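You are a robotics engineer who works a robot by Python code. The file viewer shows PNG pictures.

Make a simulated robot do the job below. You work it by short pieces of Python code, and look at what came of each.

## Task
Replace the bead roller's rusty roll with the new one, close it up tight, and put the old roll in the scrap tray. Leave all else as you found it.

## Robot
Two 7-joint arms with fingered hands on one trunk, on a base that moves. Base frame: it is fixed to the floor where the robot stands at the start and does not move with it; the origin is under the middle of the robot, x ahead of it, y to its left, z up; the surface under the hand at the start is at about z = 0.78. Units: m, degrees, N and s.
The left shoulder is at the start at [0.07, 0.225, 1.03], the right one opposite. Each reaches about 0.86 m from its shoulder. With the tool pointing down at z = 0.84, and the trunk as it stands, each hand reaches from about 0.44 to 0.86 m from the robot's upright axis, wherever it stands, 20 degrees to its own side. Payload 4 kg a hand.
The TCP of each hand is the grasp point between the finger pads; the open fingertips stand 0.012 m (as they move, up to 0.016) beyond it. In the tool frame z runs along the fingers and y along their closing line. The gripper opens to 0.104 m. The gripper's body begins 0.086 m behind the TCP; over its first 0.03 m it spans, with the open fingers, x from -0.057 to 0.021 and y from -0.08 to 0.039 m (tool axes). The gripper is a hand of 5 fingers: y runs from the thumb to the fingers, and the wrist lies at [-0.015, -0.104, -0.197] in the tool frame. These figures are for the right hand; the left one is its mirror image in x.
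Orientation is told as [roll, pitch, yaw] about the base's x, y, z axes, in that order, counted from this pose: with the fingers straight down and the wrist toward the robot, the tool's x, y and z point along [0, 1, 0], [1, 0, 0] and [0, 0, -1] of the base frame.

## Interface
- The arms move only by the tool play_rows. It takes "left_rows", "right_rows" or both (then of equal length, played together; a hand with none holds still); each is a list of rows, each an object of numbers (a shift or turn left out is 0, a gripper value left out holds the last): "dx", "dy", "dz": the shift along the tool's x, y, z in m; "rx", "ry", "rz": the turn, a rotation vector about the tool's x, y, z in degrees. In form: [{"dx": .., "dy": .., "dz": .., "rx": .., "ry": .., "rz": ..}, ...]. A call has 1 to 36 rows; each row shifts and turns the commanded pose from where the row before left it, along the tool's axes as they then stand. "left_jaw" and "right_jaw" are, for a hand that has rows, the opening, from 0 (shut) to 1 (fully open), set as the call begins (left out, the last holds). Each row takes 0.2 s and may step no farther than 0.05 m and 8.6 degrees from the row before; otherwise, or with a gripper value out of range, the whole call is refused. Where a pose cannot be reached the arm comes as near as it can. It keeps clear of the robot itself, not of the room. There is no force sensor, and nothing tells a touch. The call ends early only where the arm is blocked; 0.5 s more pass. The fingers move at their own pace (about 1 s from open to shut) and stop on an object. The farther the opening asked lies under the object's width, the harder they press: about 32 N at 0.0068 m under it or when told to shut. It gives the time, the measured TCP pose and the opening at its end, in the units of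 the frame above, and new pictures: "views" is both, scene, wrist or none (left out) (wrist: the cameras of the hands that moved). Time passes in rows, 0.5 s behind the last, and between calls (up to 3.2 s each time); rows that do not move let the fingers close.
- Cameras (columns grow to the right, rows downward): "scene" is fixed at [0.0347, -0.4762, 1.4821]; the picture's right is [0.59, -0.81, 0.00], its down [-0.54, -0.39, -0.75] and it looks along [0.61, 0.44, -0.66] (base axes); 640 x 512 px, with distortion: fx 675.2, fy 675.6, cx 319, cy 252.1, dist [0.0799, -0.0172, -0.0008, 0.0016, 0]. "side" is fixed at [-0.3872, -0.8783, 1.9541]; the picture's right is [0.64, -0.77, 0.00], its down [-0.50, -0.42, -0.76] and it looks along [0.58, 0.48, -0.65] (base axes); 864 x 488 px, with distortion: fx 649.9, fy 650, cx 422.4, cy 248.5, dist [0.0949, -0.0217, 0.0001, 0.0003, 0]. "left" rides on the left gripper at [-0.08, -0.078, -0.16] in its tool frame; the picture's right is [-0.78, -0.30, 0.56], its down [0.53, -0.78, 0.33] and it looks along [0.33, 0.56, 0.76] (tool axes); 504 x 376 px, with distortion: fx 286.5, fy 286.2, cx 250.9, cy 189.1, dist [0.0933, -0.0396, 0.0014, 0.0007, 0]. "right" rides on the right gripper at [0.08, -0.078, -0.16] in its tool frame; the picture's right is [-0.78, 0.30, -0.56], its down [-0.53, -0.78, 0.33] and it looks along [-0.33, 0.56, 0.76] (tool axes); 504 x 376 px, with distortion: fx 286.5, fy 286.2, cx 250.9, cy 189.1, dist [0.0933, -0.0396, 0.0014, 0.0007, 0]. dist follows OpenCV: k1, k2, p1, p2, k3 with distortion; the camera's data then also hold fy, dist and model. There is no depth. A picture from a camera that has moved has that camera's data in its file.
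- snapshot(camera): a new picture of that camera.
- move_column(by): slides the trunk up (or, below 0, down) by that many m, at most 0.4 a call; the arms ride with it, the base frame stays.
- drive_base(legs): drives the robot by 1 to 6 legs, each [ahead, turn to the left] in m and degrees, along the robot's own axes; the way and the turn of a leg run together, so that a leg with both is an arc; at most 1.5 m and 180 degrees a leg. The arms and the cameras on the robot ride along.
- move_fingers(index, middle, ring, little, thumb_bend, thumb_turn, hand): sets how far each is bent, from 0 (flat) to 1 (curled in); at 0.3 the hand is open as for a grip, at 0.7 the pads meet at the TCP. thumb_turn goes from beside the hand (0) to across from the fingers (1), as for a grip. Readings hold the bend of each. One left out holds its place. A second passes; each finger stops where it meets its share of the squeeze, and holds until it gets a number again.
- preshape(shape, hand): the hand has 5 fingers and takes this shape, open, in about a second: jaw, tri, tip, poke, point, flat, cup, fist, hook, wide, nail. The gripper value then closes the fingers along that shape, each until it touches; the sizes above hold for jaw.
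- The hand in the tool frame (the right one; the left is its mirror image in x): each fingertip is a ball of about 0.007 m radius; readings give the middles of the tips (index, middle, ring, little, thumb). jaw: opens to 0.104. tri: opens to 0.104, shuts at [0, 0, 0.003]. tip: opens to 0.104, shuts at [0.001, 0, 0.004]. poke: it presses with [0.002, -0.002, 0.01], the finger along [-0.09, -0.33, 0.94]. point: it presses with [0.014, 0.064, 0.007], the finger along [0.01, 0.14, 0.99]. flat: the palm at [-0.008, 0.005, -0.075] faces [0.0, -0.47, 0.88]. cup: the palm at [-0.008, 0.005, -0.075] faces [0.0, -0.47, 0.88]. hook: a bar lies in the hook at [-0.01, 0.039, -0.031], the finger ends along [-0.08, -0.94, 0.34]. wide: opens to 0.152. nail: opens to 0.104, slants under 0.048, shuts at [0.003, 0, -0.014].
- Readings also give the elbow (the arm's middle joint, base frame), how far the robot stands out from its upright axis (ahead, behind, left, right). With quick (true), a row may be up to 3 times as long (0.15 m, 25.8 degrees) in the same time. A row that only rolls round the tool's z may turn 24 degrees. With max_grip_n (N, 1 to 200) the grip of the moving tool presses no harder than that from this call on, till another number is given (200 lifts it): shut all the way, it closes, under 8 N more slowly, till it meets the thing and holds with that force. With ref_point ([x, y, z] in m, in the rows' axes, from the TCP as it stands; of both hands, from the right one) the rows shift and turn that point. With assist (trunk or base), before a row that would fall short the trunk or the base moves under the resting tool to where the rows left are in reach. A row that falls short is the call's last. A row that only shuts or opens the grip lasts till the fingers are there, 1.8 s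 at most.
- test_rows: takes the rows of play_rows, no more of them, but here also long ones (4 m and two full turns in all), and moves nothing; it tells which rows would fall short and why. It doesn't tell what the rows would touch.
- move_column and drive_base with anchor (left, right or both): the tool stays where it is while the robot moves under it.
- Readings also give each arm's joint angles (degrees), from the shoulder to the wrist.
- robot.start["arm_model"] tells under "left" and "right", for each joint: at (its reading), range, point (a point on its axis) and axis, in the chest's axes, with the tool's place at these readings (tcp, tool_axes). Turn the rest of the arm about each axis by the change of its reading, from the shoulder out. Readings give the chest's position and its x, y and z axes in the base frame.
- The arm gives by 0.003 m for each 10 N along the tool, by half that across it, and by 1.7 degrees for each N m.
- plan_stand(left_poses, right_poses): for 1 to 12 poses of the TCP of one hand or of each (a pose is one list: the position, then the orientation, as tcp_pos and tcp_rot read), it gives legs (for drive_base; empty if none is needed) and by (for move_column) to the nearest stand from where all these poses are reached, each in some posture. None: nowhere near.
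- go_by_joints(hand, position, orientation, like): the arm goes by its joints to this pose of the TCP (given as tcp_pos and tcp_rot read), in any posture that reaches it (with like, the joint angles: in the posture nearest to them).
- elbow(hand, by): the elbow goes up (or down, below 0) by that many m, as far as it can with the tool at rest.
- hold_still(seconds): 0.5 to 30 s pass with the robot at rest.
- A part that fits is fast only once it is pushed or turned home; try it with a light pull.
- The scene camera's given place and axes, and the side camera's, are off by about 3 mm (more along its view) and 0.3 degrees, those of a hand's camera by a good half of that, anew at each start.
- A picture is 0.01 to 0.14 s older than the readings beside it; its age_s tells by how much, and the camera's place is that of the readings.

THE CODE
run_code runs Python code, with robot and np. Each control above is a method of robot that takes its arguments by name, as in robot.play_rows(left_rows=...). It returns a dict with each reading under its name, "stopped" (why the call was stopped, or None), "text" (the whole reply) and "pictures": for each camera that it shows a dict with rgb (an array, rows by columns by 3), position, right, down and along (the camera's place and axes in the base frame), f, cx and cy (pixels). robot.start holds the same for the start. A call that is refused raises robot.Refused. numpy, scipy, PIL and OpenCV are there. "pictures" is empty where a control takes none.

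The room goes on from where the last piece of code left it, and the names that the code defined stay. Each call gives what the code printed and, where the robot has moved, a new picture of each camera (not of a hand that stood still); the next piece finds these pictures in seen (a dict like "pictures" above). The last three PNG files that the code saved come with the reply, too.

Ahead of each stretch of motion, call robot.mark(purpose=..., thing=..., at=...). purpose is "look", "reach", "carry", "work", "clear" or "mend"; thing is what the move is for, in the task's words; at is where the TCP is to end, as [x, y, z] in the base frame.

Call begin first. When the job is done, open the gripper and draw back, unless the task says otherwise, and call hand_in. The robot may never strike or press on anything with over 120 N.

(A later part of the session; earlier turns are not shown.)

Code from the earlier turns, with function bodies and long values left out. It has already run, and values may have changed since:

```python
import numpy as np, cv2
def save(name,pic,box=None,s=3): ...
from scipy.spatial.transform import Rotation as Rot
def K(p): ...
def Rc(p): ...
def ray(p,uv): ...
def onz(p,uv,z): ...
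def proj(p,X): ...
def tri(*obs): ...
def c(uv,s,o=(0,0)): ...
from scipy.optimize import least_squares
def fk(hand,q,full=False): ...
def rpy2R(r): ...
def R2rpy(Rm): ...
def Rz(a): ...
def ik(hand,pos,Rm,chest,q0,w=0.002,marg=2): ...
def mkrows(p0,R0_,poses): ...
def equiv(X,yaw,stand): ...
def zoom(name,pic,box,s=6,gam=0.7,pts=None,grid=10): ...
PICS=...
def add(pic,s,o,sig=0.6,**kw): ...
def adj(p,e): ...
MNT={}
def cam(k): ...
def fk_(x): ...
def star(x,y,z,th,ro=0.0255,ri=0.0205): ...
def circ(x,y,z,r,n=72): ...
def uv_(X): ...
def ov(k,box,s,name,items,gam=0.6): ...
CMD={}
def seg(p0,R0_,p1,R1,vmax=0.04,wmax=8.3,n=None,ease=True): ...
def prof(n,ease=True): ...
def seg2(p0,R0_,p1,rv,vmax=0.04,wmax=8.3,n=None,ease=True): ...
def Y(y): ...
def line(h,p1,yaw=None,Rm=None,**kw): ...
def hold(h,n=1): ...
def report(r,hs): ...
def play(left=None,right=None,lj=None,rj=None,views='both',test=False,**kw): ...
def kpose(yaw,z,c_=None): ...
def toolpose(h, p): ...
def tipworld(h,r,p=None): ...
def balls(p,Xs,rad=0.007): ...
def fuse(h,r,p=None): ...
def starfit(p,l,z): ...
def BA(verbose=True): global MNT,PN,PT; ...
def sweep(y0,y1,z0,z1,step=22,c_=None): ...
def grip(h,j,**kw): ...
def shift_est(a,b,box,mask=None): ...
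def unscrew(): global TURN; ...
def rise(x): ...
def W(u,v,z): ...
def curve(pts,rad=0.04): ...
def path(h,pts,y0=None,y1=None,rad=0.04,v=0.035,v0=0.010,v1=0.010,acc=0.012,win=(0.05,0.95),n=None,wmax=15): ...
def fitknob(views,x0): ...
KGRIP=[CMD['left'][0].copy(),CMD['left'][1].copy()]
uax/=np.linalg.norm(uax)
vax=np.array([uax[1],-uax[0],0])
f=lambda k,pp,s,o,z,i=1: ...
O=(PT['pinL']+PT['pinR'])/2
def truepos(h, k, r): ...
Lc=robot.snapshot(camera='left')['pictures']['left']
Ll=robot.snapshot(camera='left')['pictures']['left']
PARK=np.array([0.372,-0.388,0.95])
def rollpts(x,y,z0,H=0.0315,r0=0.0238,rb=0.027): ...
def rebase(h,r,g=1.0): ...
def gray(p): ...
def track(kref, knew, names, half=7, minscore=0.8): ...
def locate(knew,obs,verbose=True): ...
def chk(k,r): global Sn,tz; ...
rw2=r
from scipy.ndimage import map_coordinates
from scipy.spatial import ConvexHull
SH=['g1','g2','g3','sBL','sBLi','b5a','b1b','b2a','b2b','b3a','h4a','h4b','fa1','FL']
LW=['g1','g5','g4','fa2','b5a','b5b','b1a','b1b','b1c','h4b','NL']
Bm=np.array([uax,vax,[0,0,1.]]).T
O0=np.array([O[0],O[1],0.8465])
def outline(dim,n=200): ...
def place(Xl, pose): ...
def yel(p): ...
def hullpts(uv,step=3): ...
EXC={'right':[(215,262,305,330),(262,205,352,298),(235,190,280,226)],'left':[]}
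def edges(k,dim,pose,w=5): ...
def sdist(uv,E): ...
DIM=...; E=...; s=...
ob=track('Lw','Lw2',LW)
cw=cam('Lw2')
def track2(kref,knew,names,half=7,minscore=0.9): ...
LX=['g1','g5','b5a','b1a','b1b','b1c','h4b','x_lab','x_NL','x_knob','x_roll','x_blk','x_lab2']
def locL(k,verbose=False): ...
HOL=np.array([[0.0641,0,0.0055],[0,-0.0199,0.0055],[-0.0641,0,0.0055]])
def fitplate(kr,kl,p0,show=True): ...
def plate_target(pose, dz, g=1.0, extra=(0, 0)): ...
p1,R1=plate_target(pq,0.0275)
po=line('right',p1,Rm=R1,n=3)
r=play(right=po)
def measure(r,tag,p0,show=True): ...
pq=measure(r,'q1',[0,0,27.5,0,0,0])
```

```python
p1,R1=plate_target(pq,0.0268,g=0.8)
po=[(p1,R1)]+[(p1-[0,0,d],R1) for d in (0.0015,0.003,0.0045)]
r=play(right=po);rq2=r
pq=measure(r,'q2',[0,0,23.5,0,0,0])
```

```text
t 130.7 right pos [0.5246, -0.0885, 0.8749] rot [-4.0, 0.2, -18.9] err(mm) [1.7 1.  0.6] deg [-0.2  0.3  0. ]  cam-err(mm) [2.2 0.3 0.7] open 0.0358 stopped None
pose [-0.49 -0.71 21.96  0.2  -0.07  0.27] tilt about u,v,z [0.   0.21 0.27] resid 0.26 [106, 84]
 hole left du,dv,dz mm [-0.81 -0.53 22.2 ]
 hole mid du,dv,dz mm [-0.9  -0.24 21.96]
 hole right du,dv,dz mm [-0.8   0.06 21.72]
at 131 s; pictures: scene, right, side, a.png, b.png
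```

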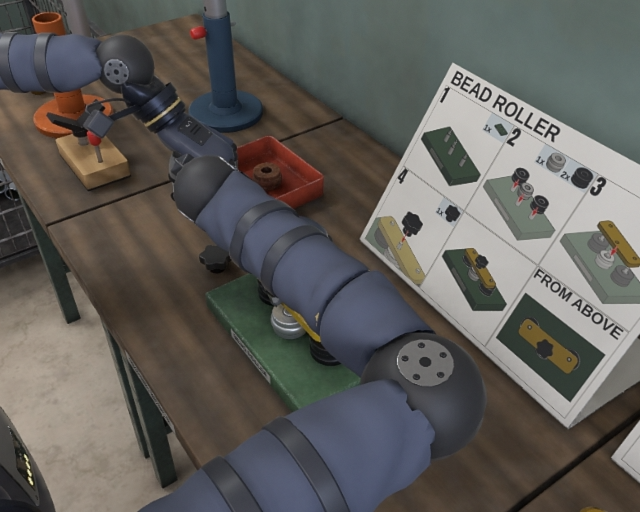

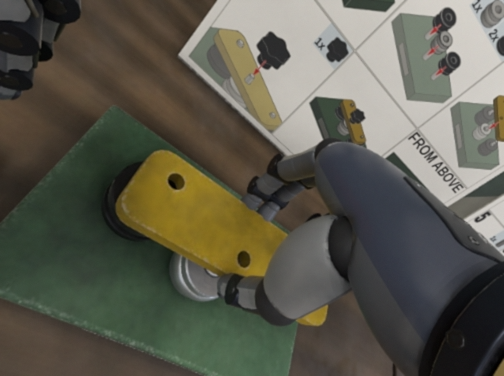

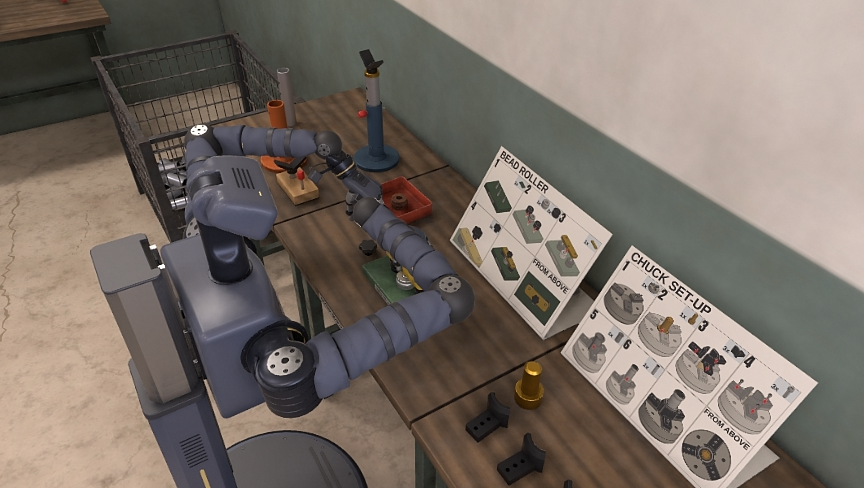

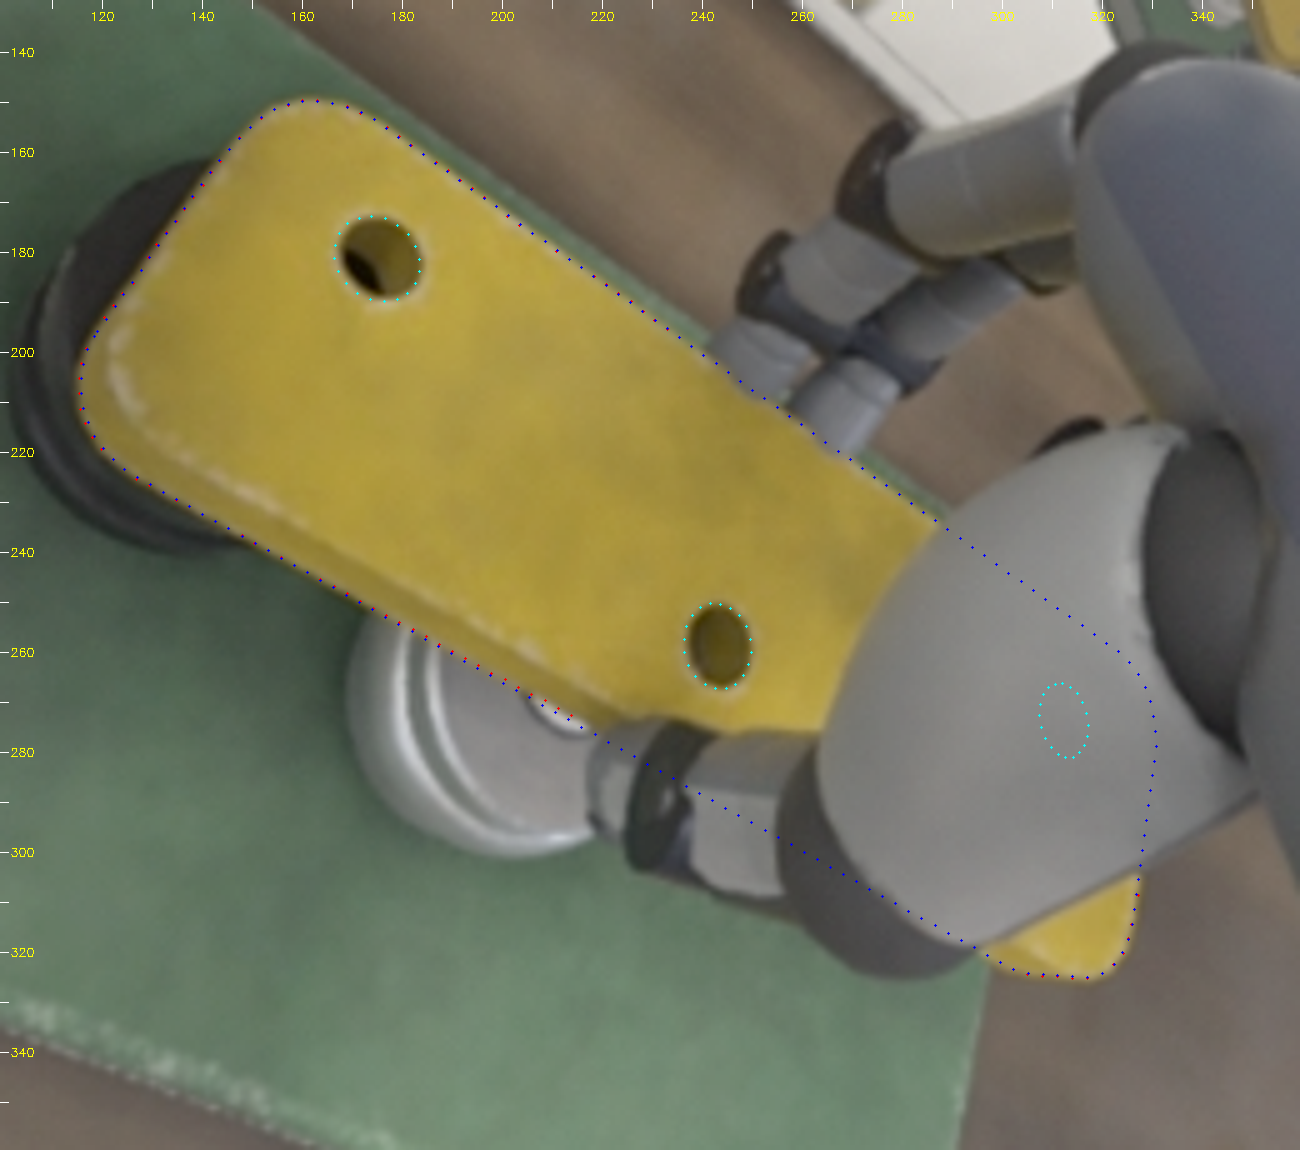

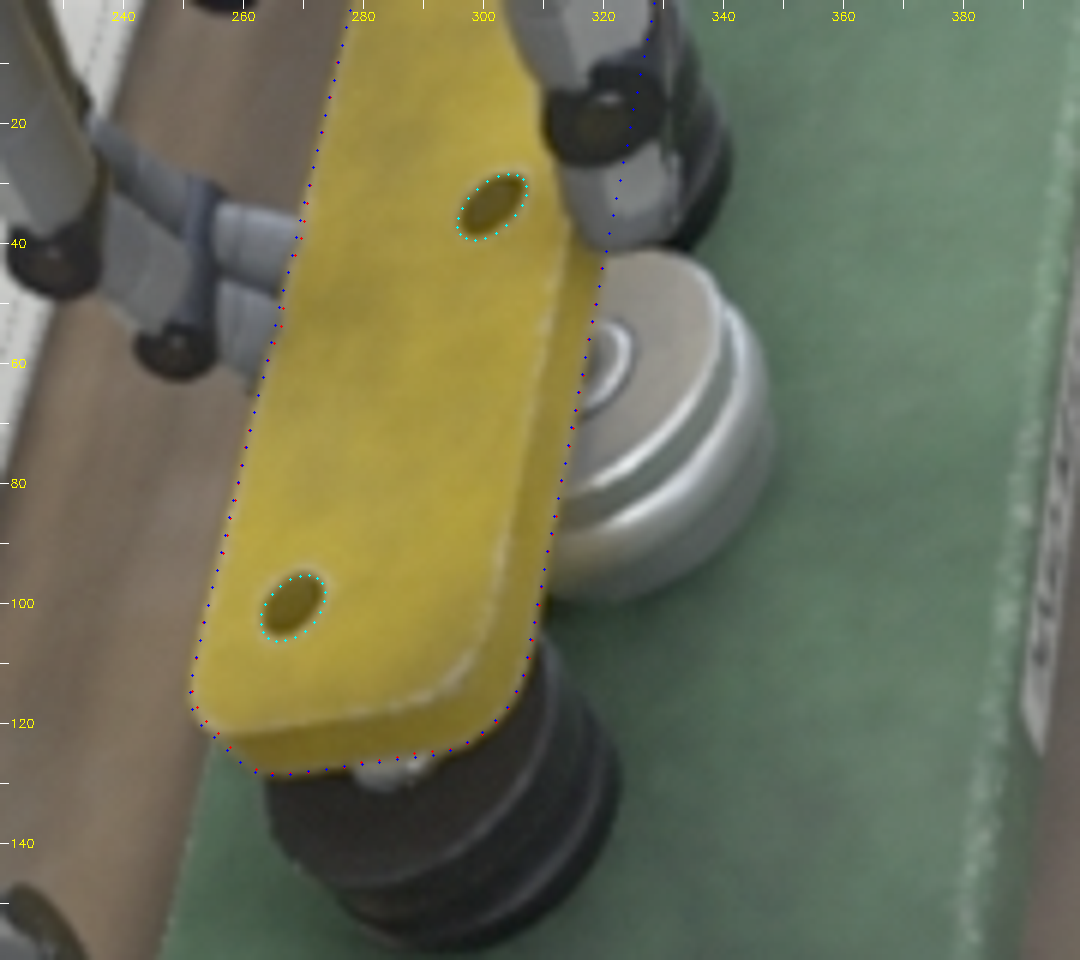

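```python
p1,R1=plate_target(pq,0.0195,g=0.6)
po=[(p1,R1)]+[(p1-[0,0,d],R1) for d in (0.0025,0.0045,0.006,0.0075)]
r=play(right=po);rq3=r
pq=measure(r,'q3',[0,0,13,0,0,0])
```

```text
t 132.2 right pos [0.5245, -0.0901, 0.8647] rot [-3.8, 0.0, -18.9] err(mm) [ 1.3 -1.   0.4] deg [0.1 0.  0.2]  cam-err(mm) [4.  0.9 1.2] open 0.0358 stopped None
pose [-0.07 -0.27 12.09 -0.59  0.2   0.08] tilt about u,v,z [-0.   -0.62  0.08] resid 0.3 [106, 84]
 hole left du,dv,dz mm [-0.34 -0.07 11.39]
 hole mid du,dv,dz mm [-0.37  0.02 12.09]
 hole right du,dv,dz mm [-0.34  0.11 12.79]
at 132 s; pictures: scene, right, side, a.png, b.png
```

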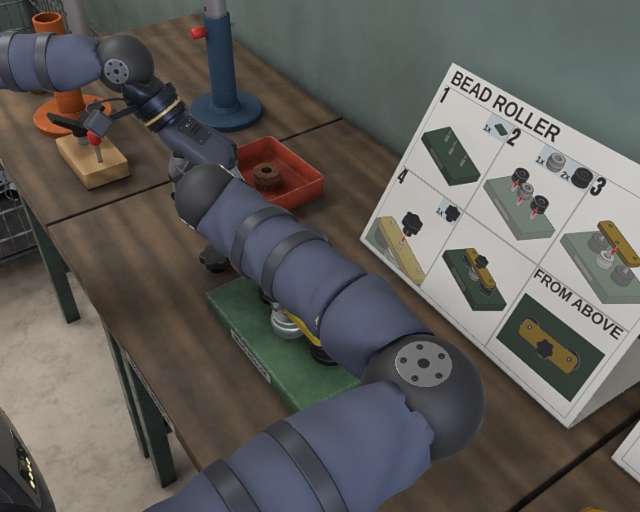

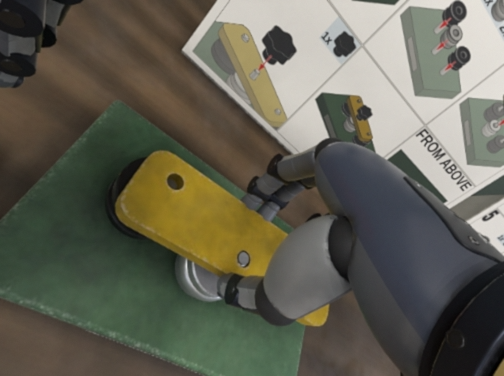

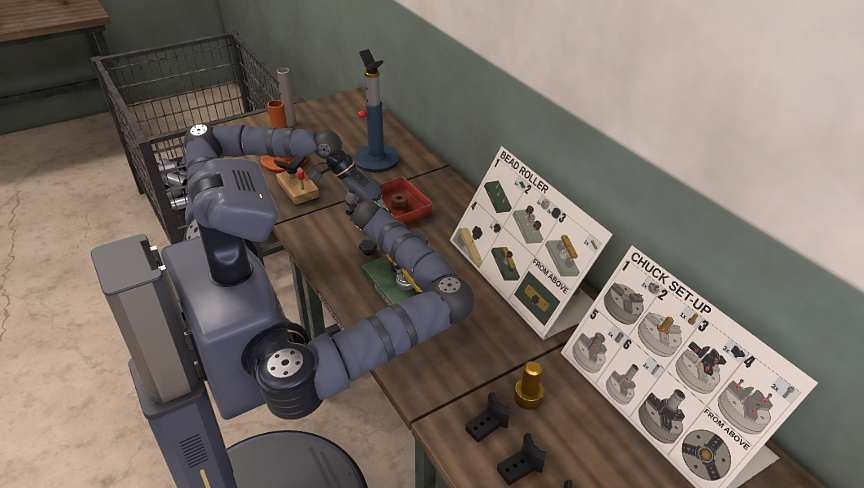

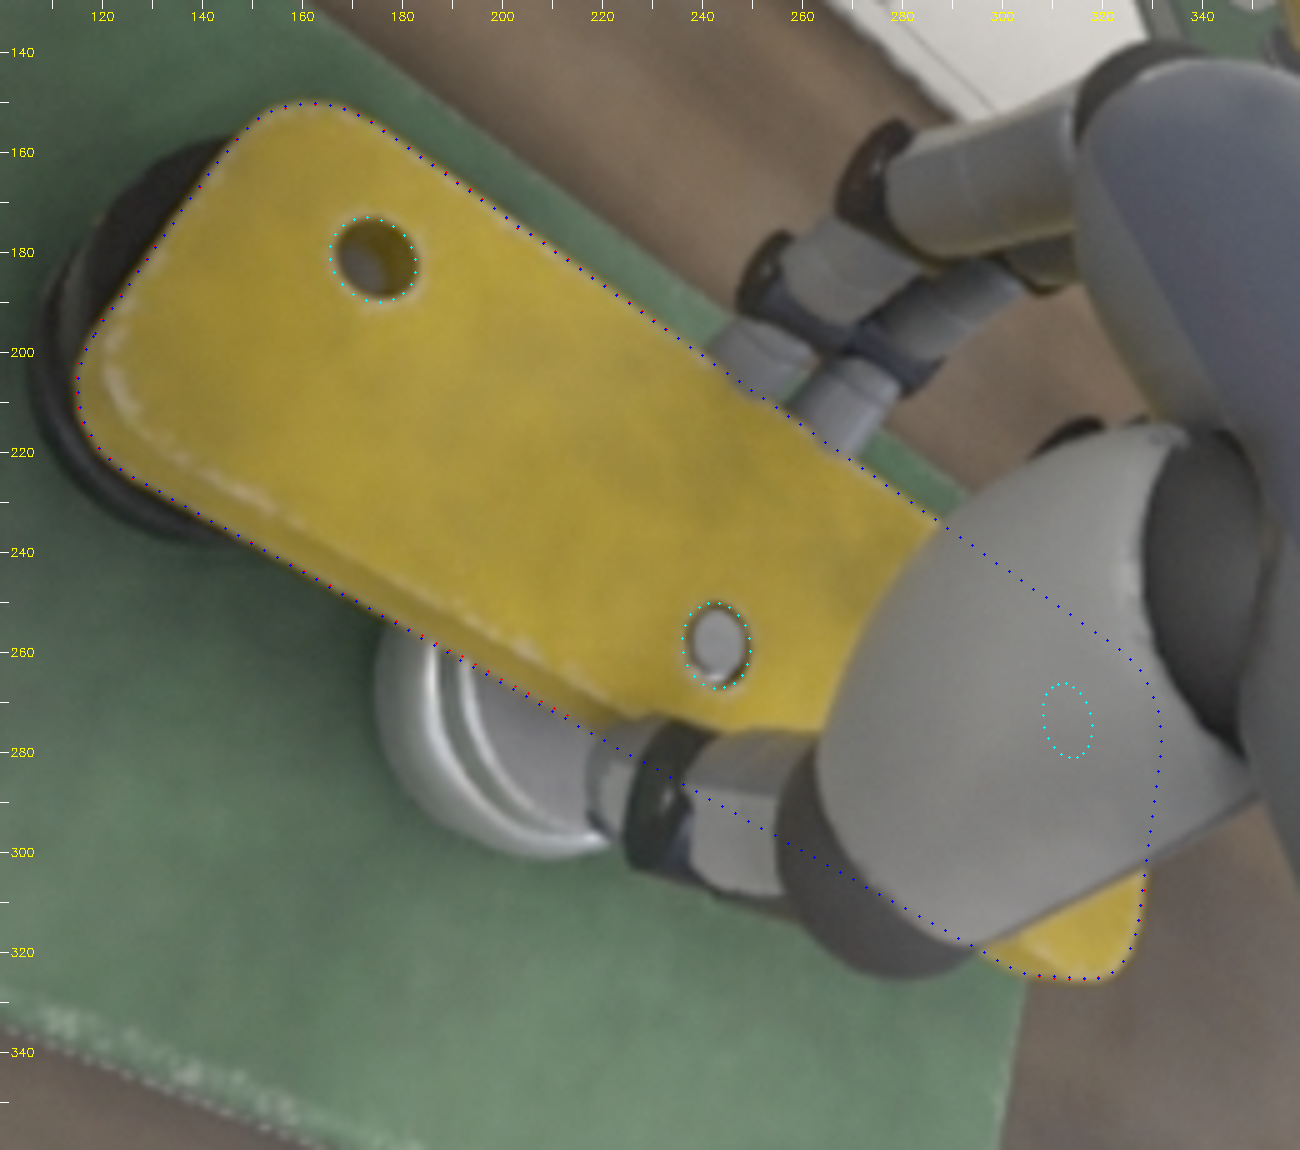

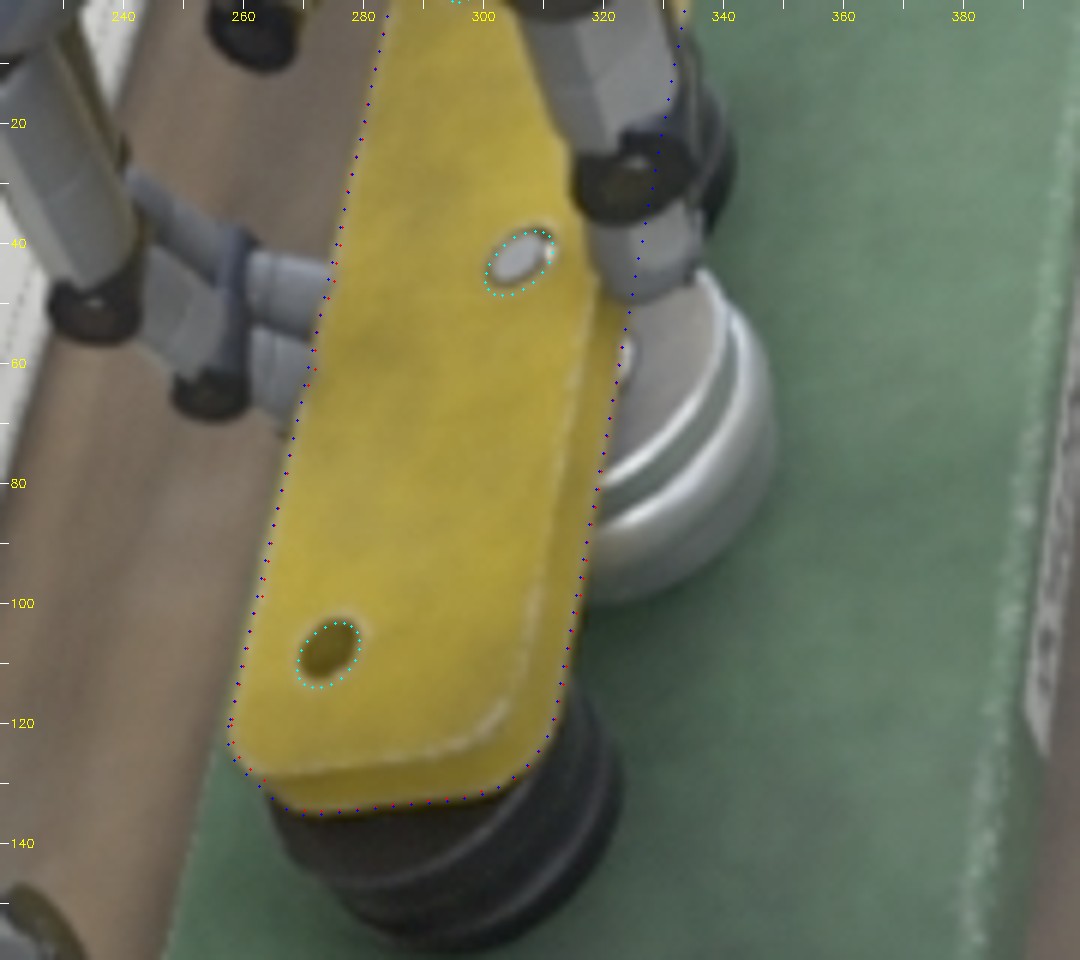

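```python
p1,R1=plate_target(pq,0.0095,g=0.3)
po=[(p1,R1)]+[(p1-[0,0,d],R1) for d in (0.003,0.006,0.009,0.011)]
r=play(right=po);rq4=r
pq=measure(r,'q4',[0,0,1,0,0,0])
```

```text
t 133.5 right pos [0.5248, -0.0876, 0.8529] rot [-3.9, 0.1, -19.3] err(mm) [1.6 1.4 2.2] deg [-0.1  0.2 -0.2]  cam-err(mm) [2.1 0.4 2.3] open 0.0358 stopped None
pose [ 0.25  0.67 -0.04  0.26  0.22 -0.29] tilt about u,v,z [ 0.29  0.17 -0.29] resid 0.45 [103, 79]
 hole left du,dv,dz mm [0.73 0.31 0.16]
 hole mid du,dv,dz mm [ 0.83 -0.01  0.06]
 hole right du,dv,dz mm [ 0.73 -0.33 -0.23]
at 134 s; pictures: scene, right, side, a.png, b.png
```

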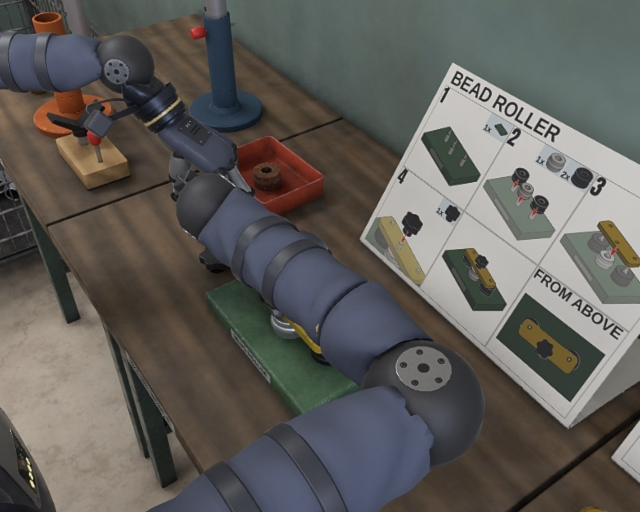

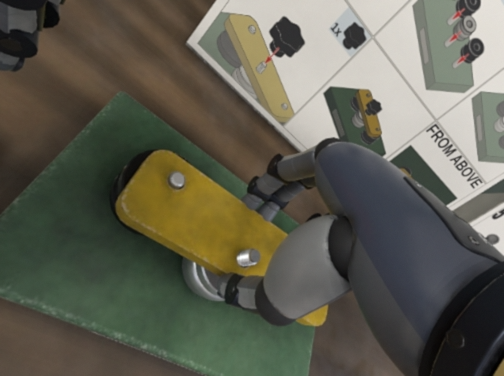

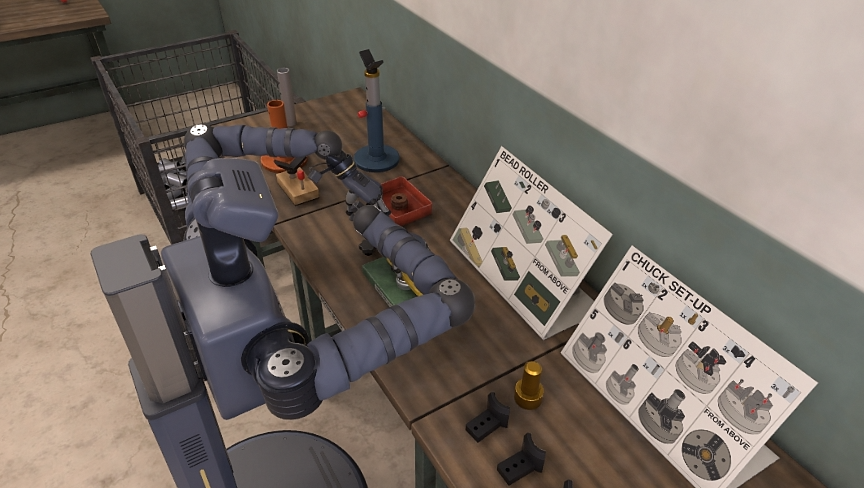

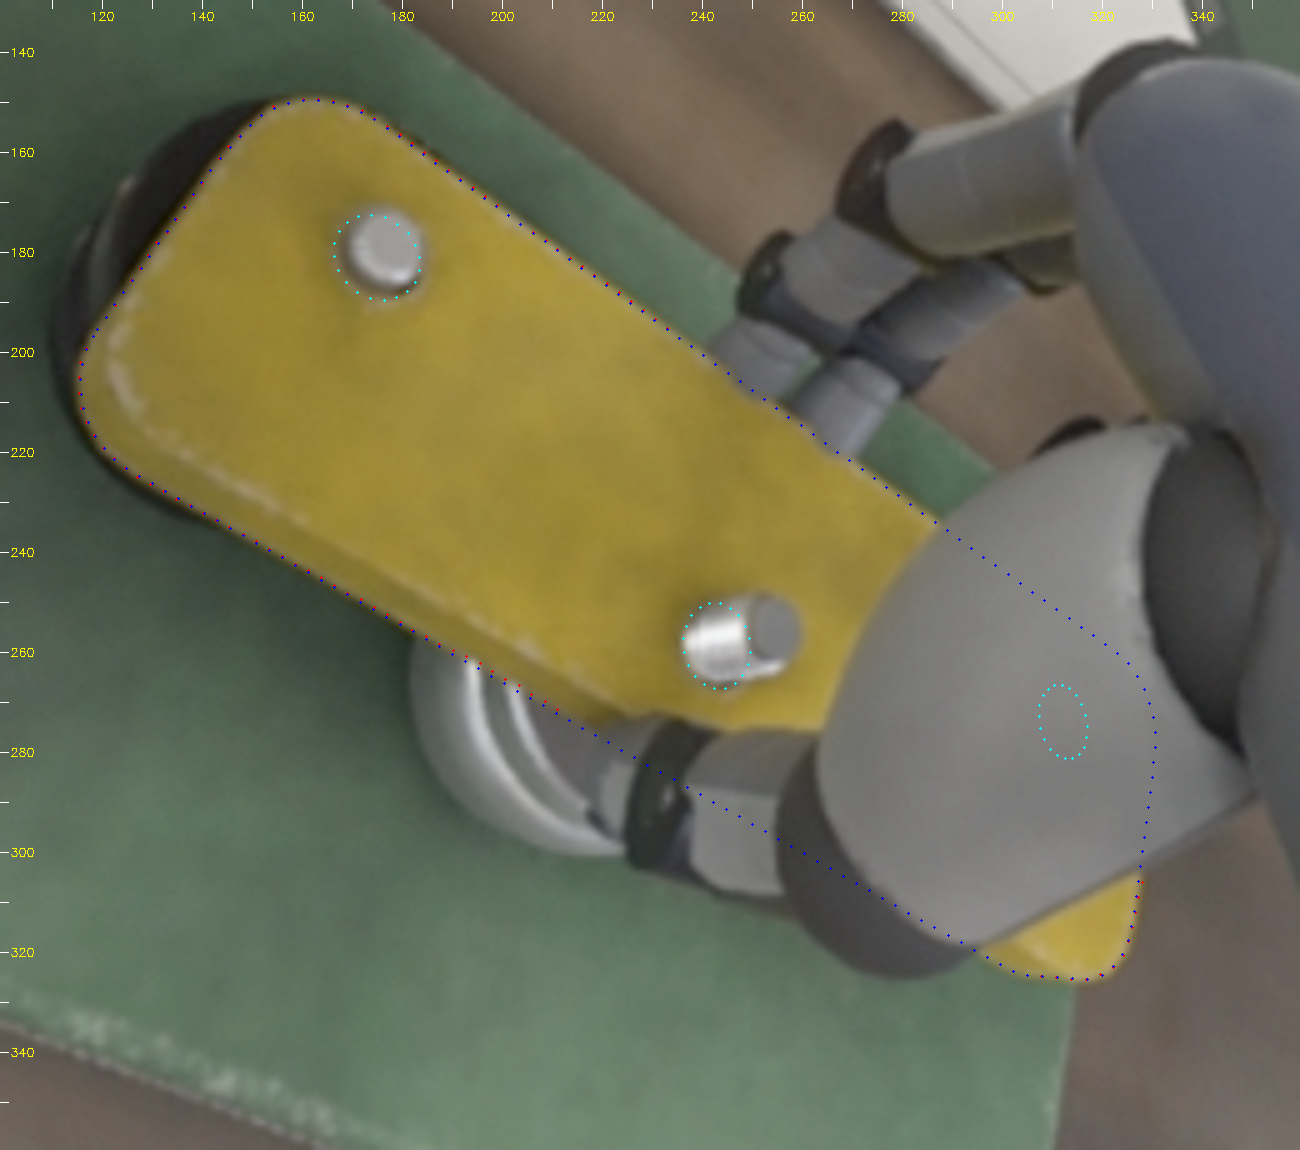

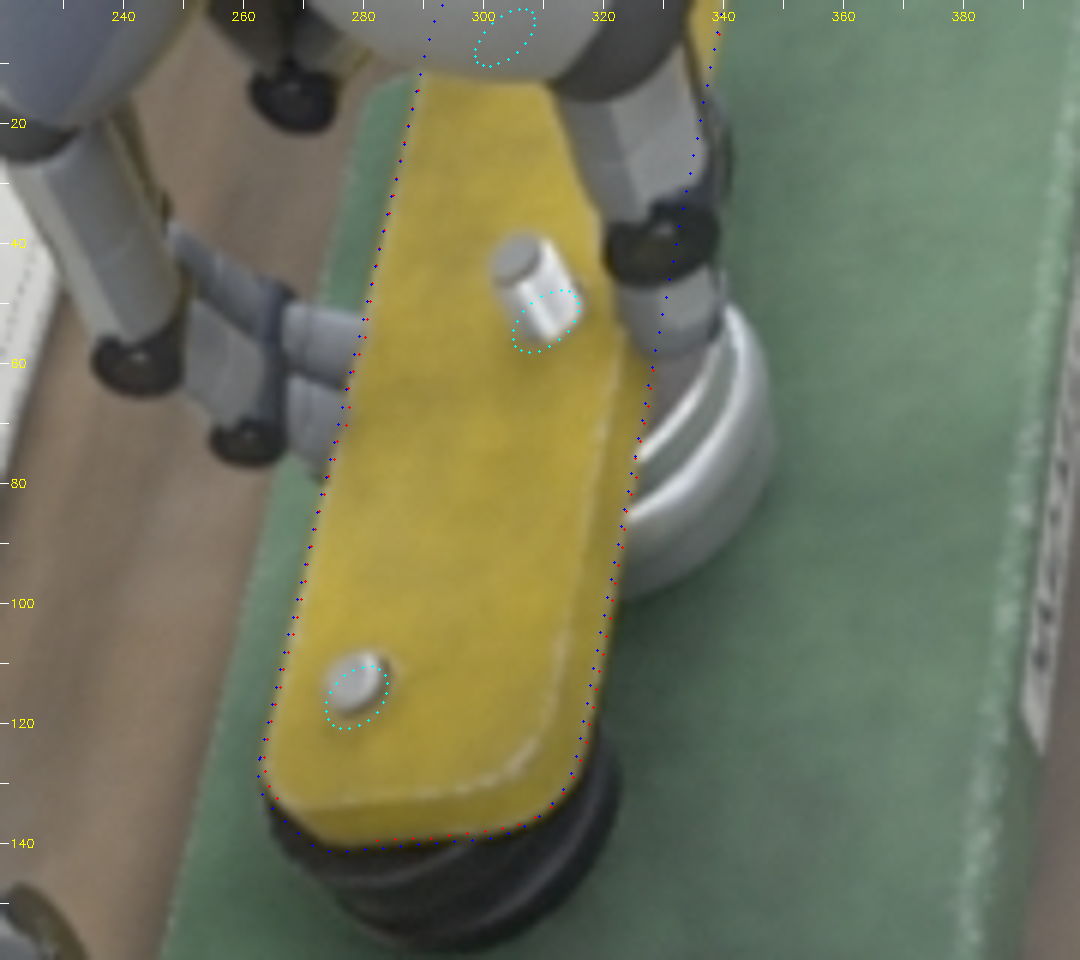

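```python
robot.mark(purpose="clear",thing="bead roller's top plate",at=PARK.round(3).tolist())
r=grip('right',0.72,views='none');rebase('right',r,0.5)
c0,R_0=CMD['right'][0].copy(),CMD['right'][1].copy()
pr=path('right',[c0+[0,0,0.062],PARK+[0,0,0.005]],v=0.04,rad=0.025,v0=0.012)
rv=Rot.from_matrix(Y(-20)@R_0.T).as_rotvec();n=len(pr)
pr=[(p_,Rot.from_rotvec(rv*min(1,max(0,(i-1)/(n-4)))).as_matrix()@R_0) for i,(p_,_) in enumerate(pr)]
for p_,R_ in pr[:5]:print(uv_(p_).round(3))
r=play(right=pr,views='both');Spl=r['pictures']['scene']
l=robot.snapshot(camera='left')['pictures']['left'];PICS['Lw3']=('left',dict(PICS['Lw2'][1],rgb=l['rgb']));locL('Lw3',True)
zoom('a.png',l,(260,210,360,310),10,0.5)
zoom('b.png',Spl,(185,230,245,290),14,0.5)
zoom('c.png',Spl,(240,250,360,370),8,0.6)
```

```text
t 135.6 right pos [0.5253, -0.0889, 0.8515] rot [-3.9, 0.1, -19.4] err(mm) [2.1 0.1 0.8] deg [-0.1  0.2 -0.3]  open 0.0742 stopped None
[ 0.001 -0.009  0.862]
[ 0.001 -0.009  0.885]
[-0.015 -0.011  0.912]
[-0.051 -0.016  0.92 ]
[-0.087 -0.021  0.924]
t 138.6 right pos [0.3698, -0.3878, 0.954] rot [0.5, 0.1, -20.0] err(mm) [-2.2  0.2 -1. ] deg [ 0.5 -0.1 -0. ]  cam-err(mm) [-1.1 -0.3 -1.4] open 0.0742 stopped None
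Lw3 pose corr [ 1.77  0.32 -0.13  0.05  0.03  0.3 ] {'g1': [0.0, -0.2], 'g5': [0.1, -0.1], 'b5a': [0.2, -0.3], 'b1a': [-0.0, -0.2], 'b1b': [-0.0, -0.2], 'b1c': [0.0, -0.2], 'h4b': [0.2, -0.3], 'x_lab': [0.4, -0.1], 'x_NL': [0.2, 0.2], 'x_roll': [-1.2, 1.9], 'x_blk': [0.1, 0.2]}
at 139 s; pictures: scene, right, side, a.png, b.png, c.png
```

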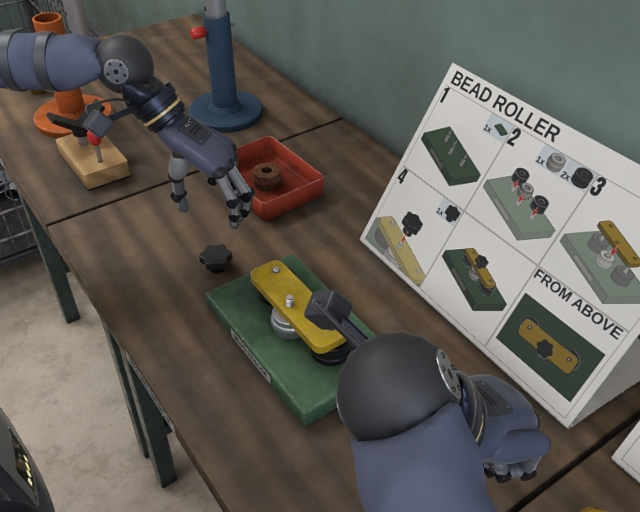

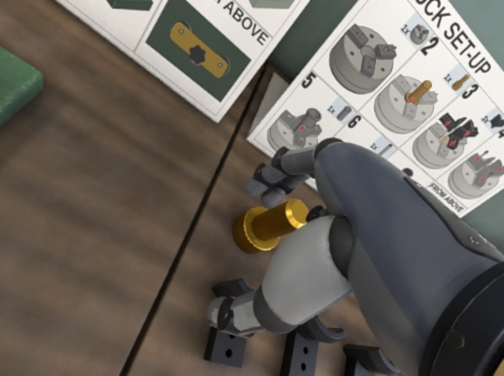

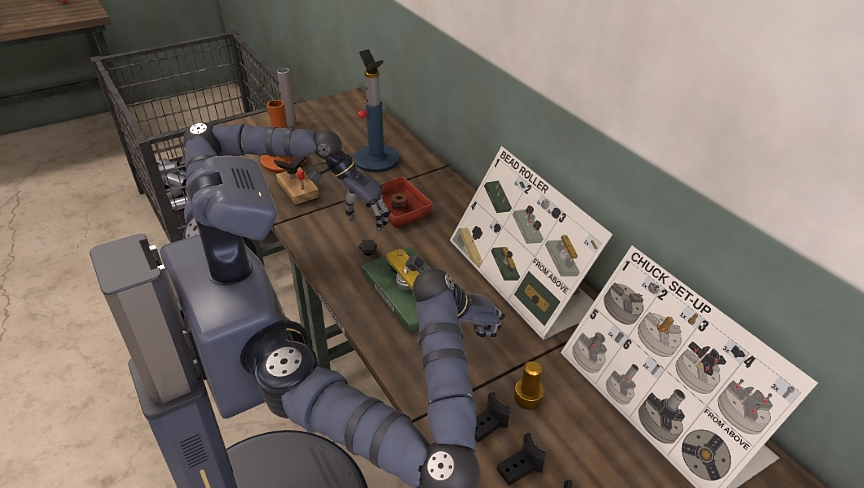

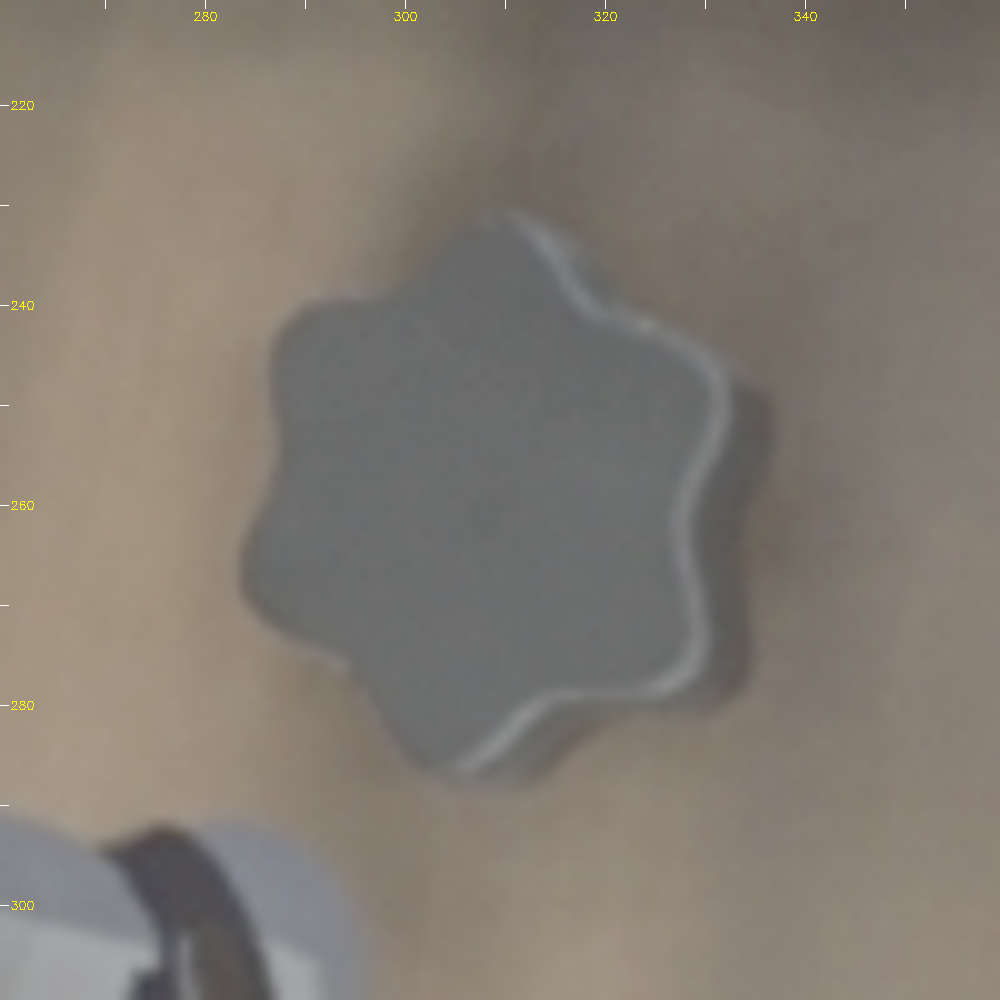

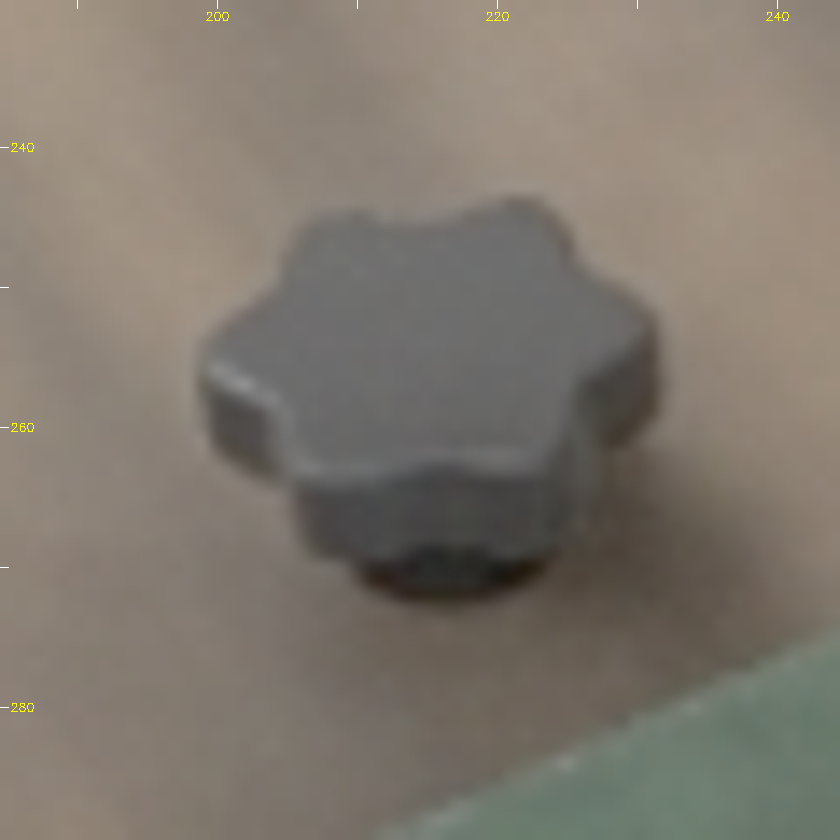

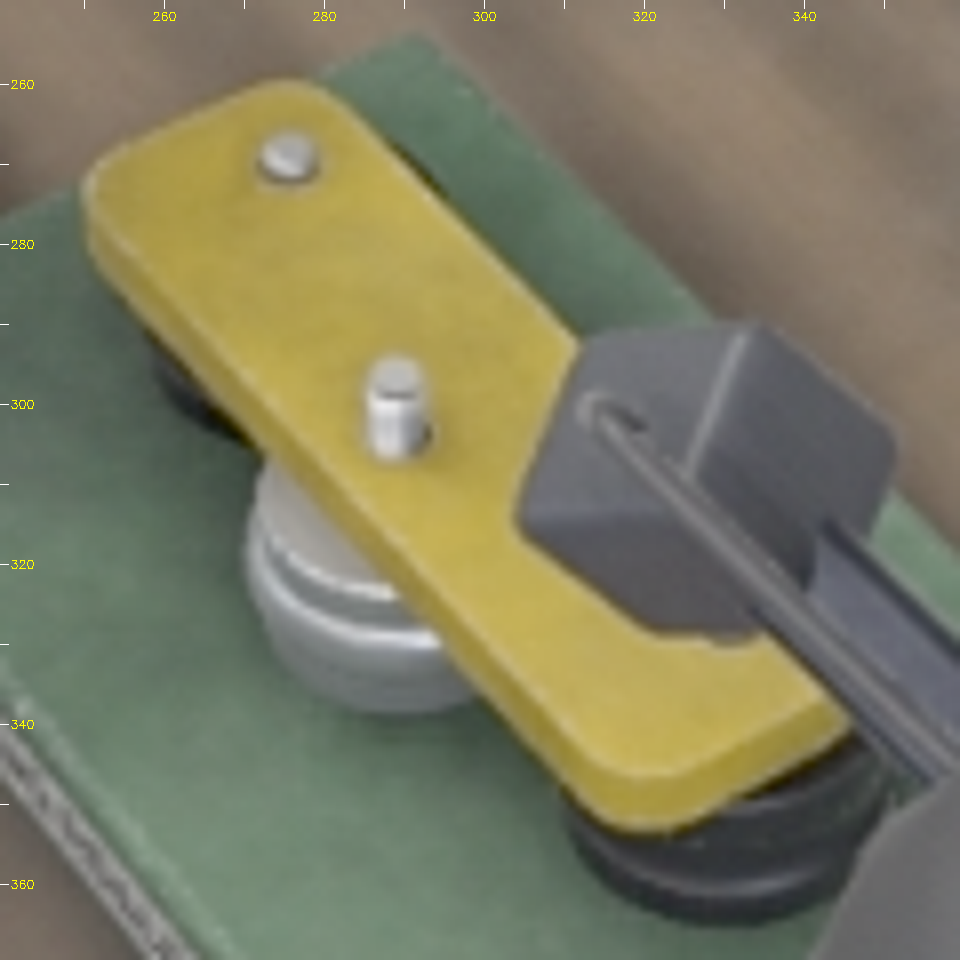

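```python
Sk=adj(Spl,MNT['scene'])
vL=[c(u,10,(260,210)) for u in [(510,215),(595,312),(660,333),(720,390),(683,520),(695,660),(620,695),(545,700),(455,770),(355,675),(243,575),(280,450),(280,330),(395,293)]]
vS=[c(u,14,(185,230)) for u in [(203,368),(270,395),(310,473),(440,460),(535,462),(580,375),(652,320),(578,265),(525,198),(420,220),(320,213),(280,285)]]
xk,e=fitknob([(Sk,vS),(cam('Lw3'),vL)],[0.565,0.096,0.81,14]);print(xk,e)
tp=truepos('left','Lw3',rw2);print('tcp now',tp,tp-CMD['left'][0],'old grip',KGRIP[0])
YK=xk[3]+30-120
CMD['left'][0]=CMD['left'][0]+0.7*(tp-CMD['left'][0])
robot.mark(purpose="reach",thing="bead roller's knob",at=[0.565,0.096,0.806])
r=play(left=line('left',[xk[0],xk[1],xk[2]-0.0035],YK,n=5));rk0=r;PICS['Lk0']=('left',fuse('left',r))
ov('Lk0',(200,170,330,320),8,'a.png',[((255,0,0),star(*xk[:3],xk[3],0.0238,0.0195))])
```

```text
[ 0.5632  0.0952  0.8103 12.9197] [ 0.5 -0.6  0.3  0.3  0.3 -0.9 -0.  -0.5  0.1 -0.2  0.4 -0.4  0.5 -0.7
 -0.2  0.  -0.5  0.3 -0.3 -0.9  0.1 -0.   0.  -0.4  0.1 -0.7]
tcp now [0.5644 0.0964 0.8895] [-0.0011  0.0006 -0.0005] old grip [0.5645 0.0952 0.8035]
t 140.6 left pos [0.565, 0.0975, 0.8062] rot [0.1, -0.1, -76.9] err(mm) [ 1.8  2.3 -0.6] deg [-0.1 -0.1  0.2]  cam-err(mm) [-0.3  0.5 -0.9] open 0.0695 stopped None
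at 141 s; pictures: scene, left, side, a.png
```

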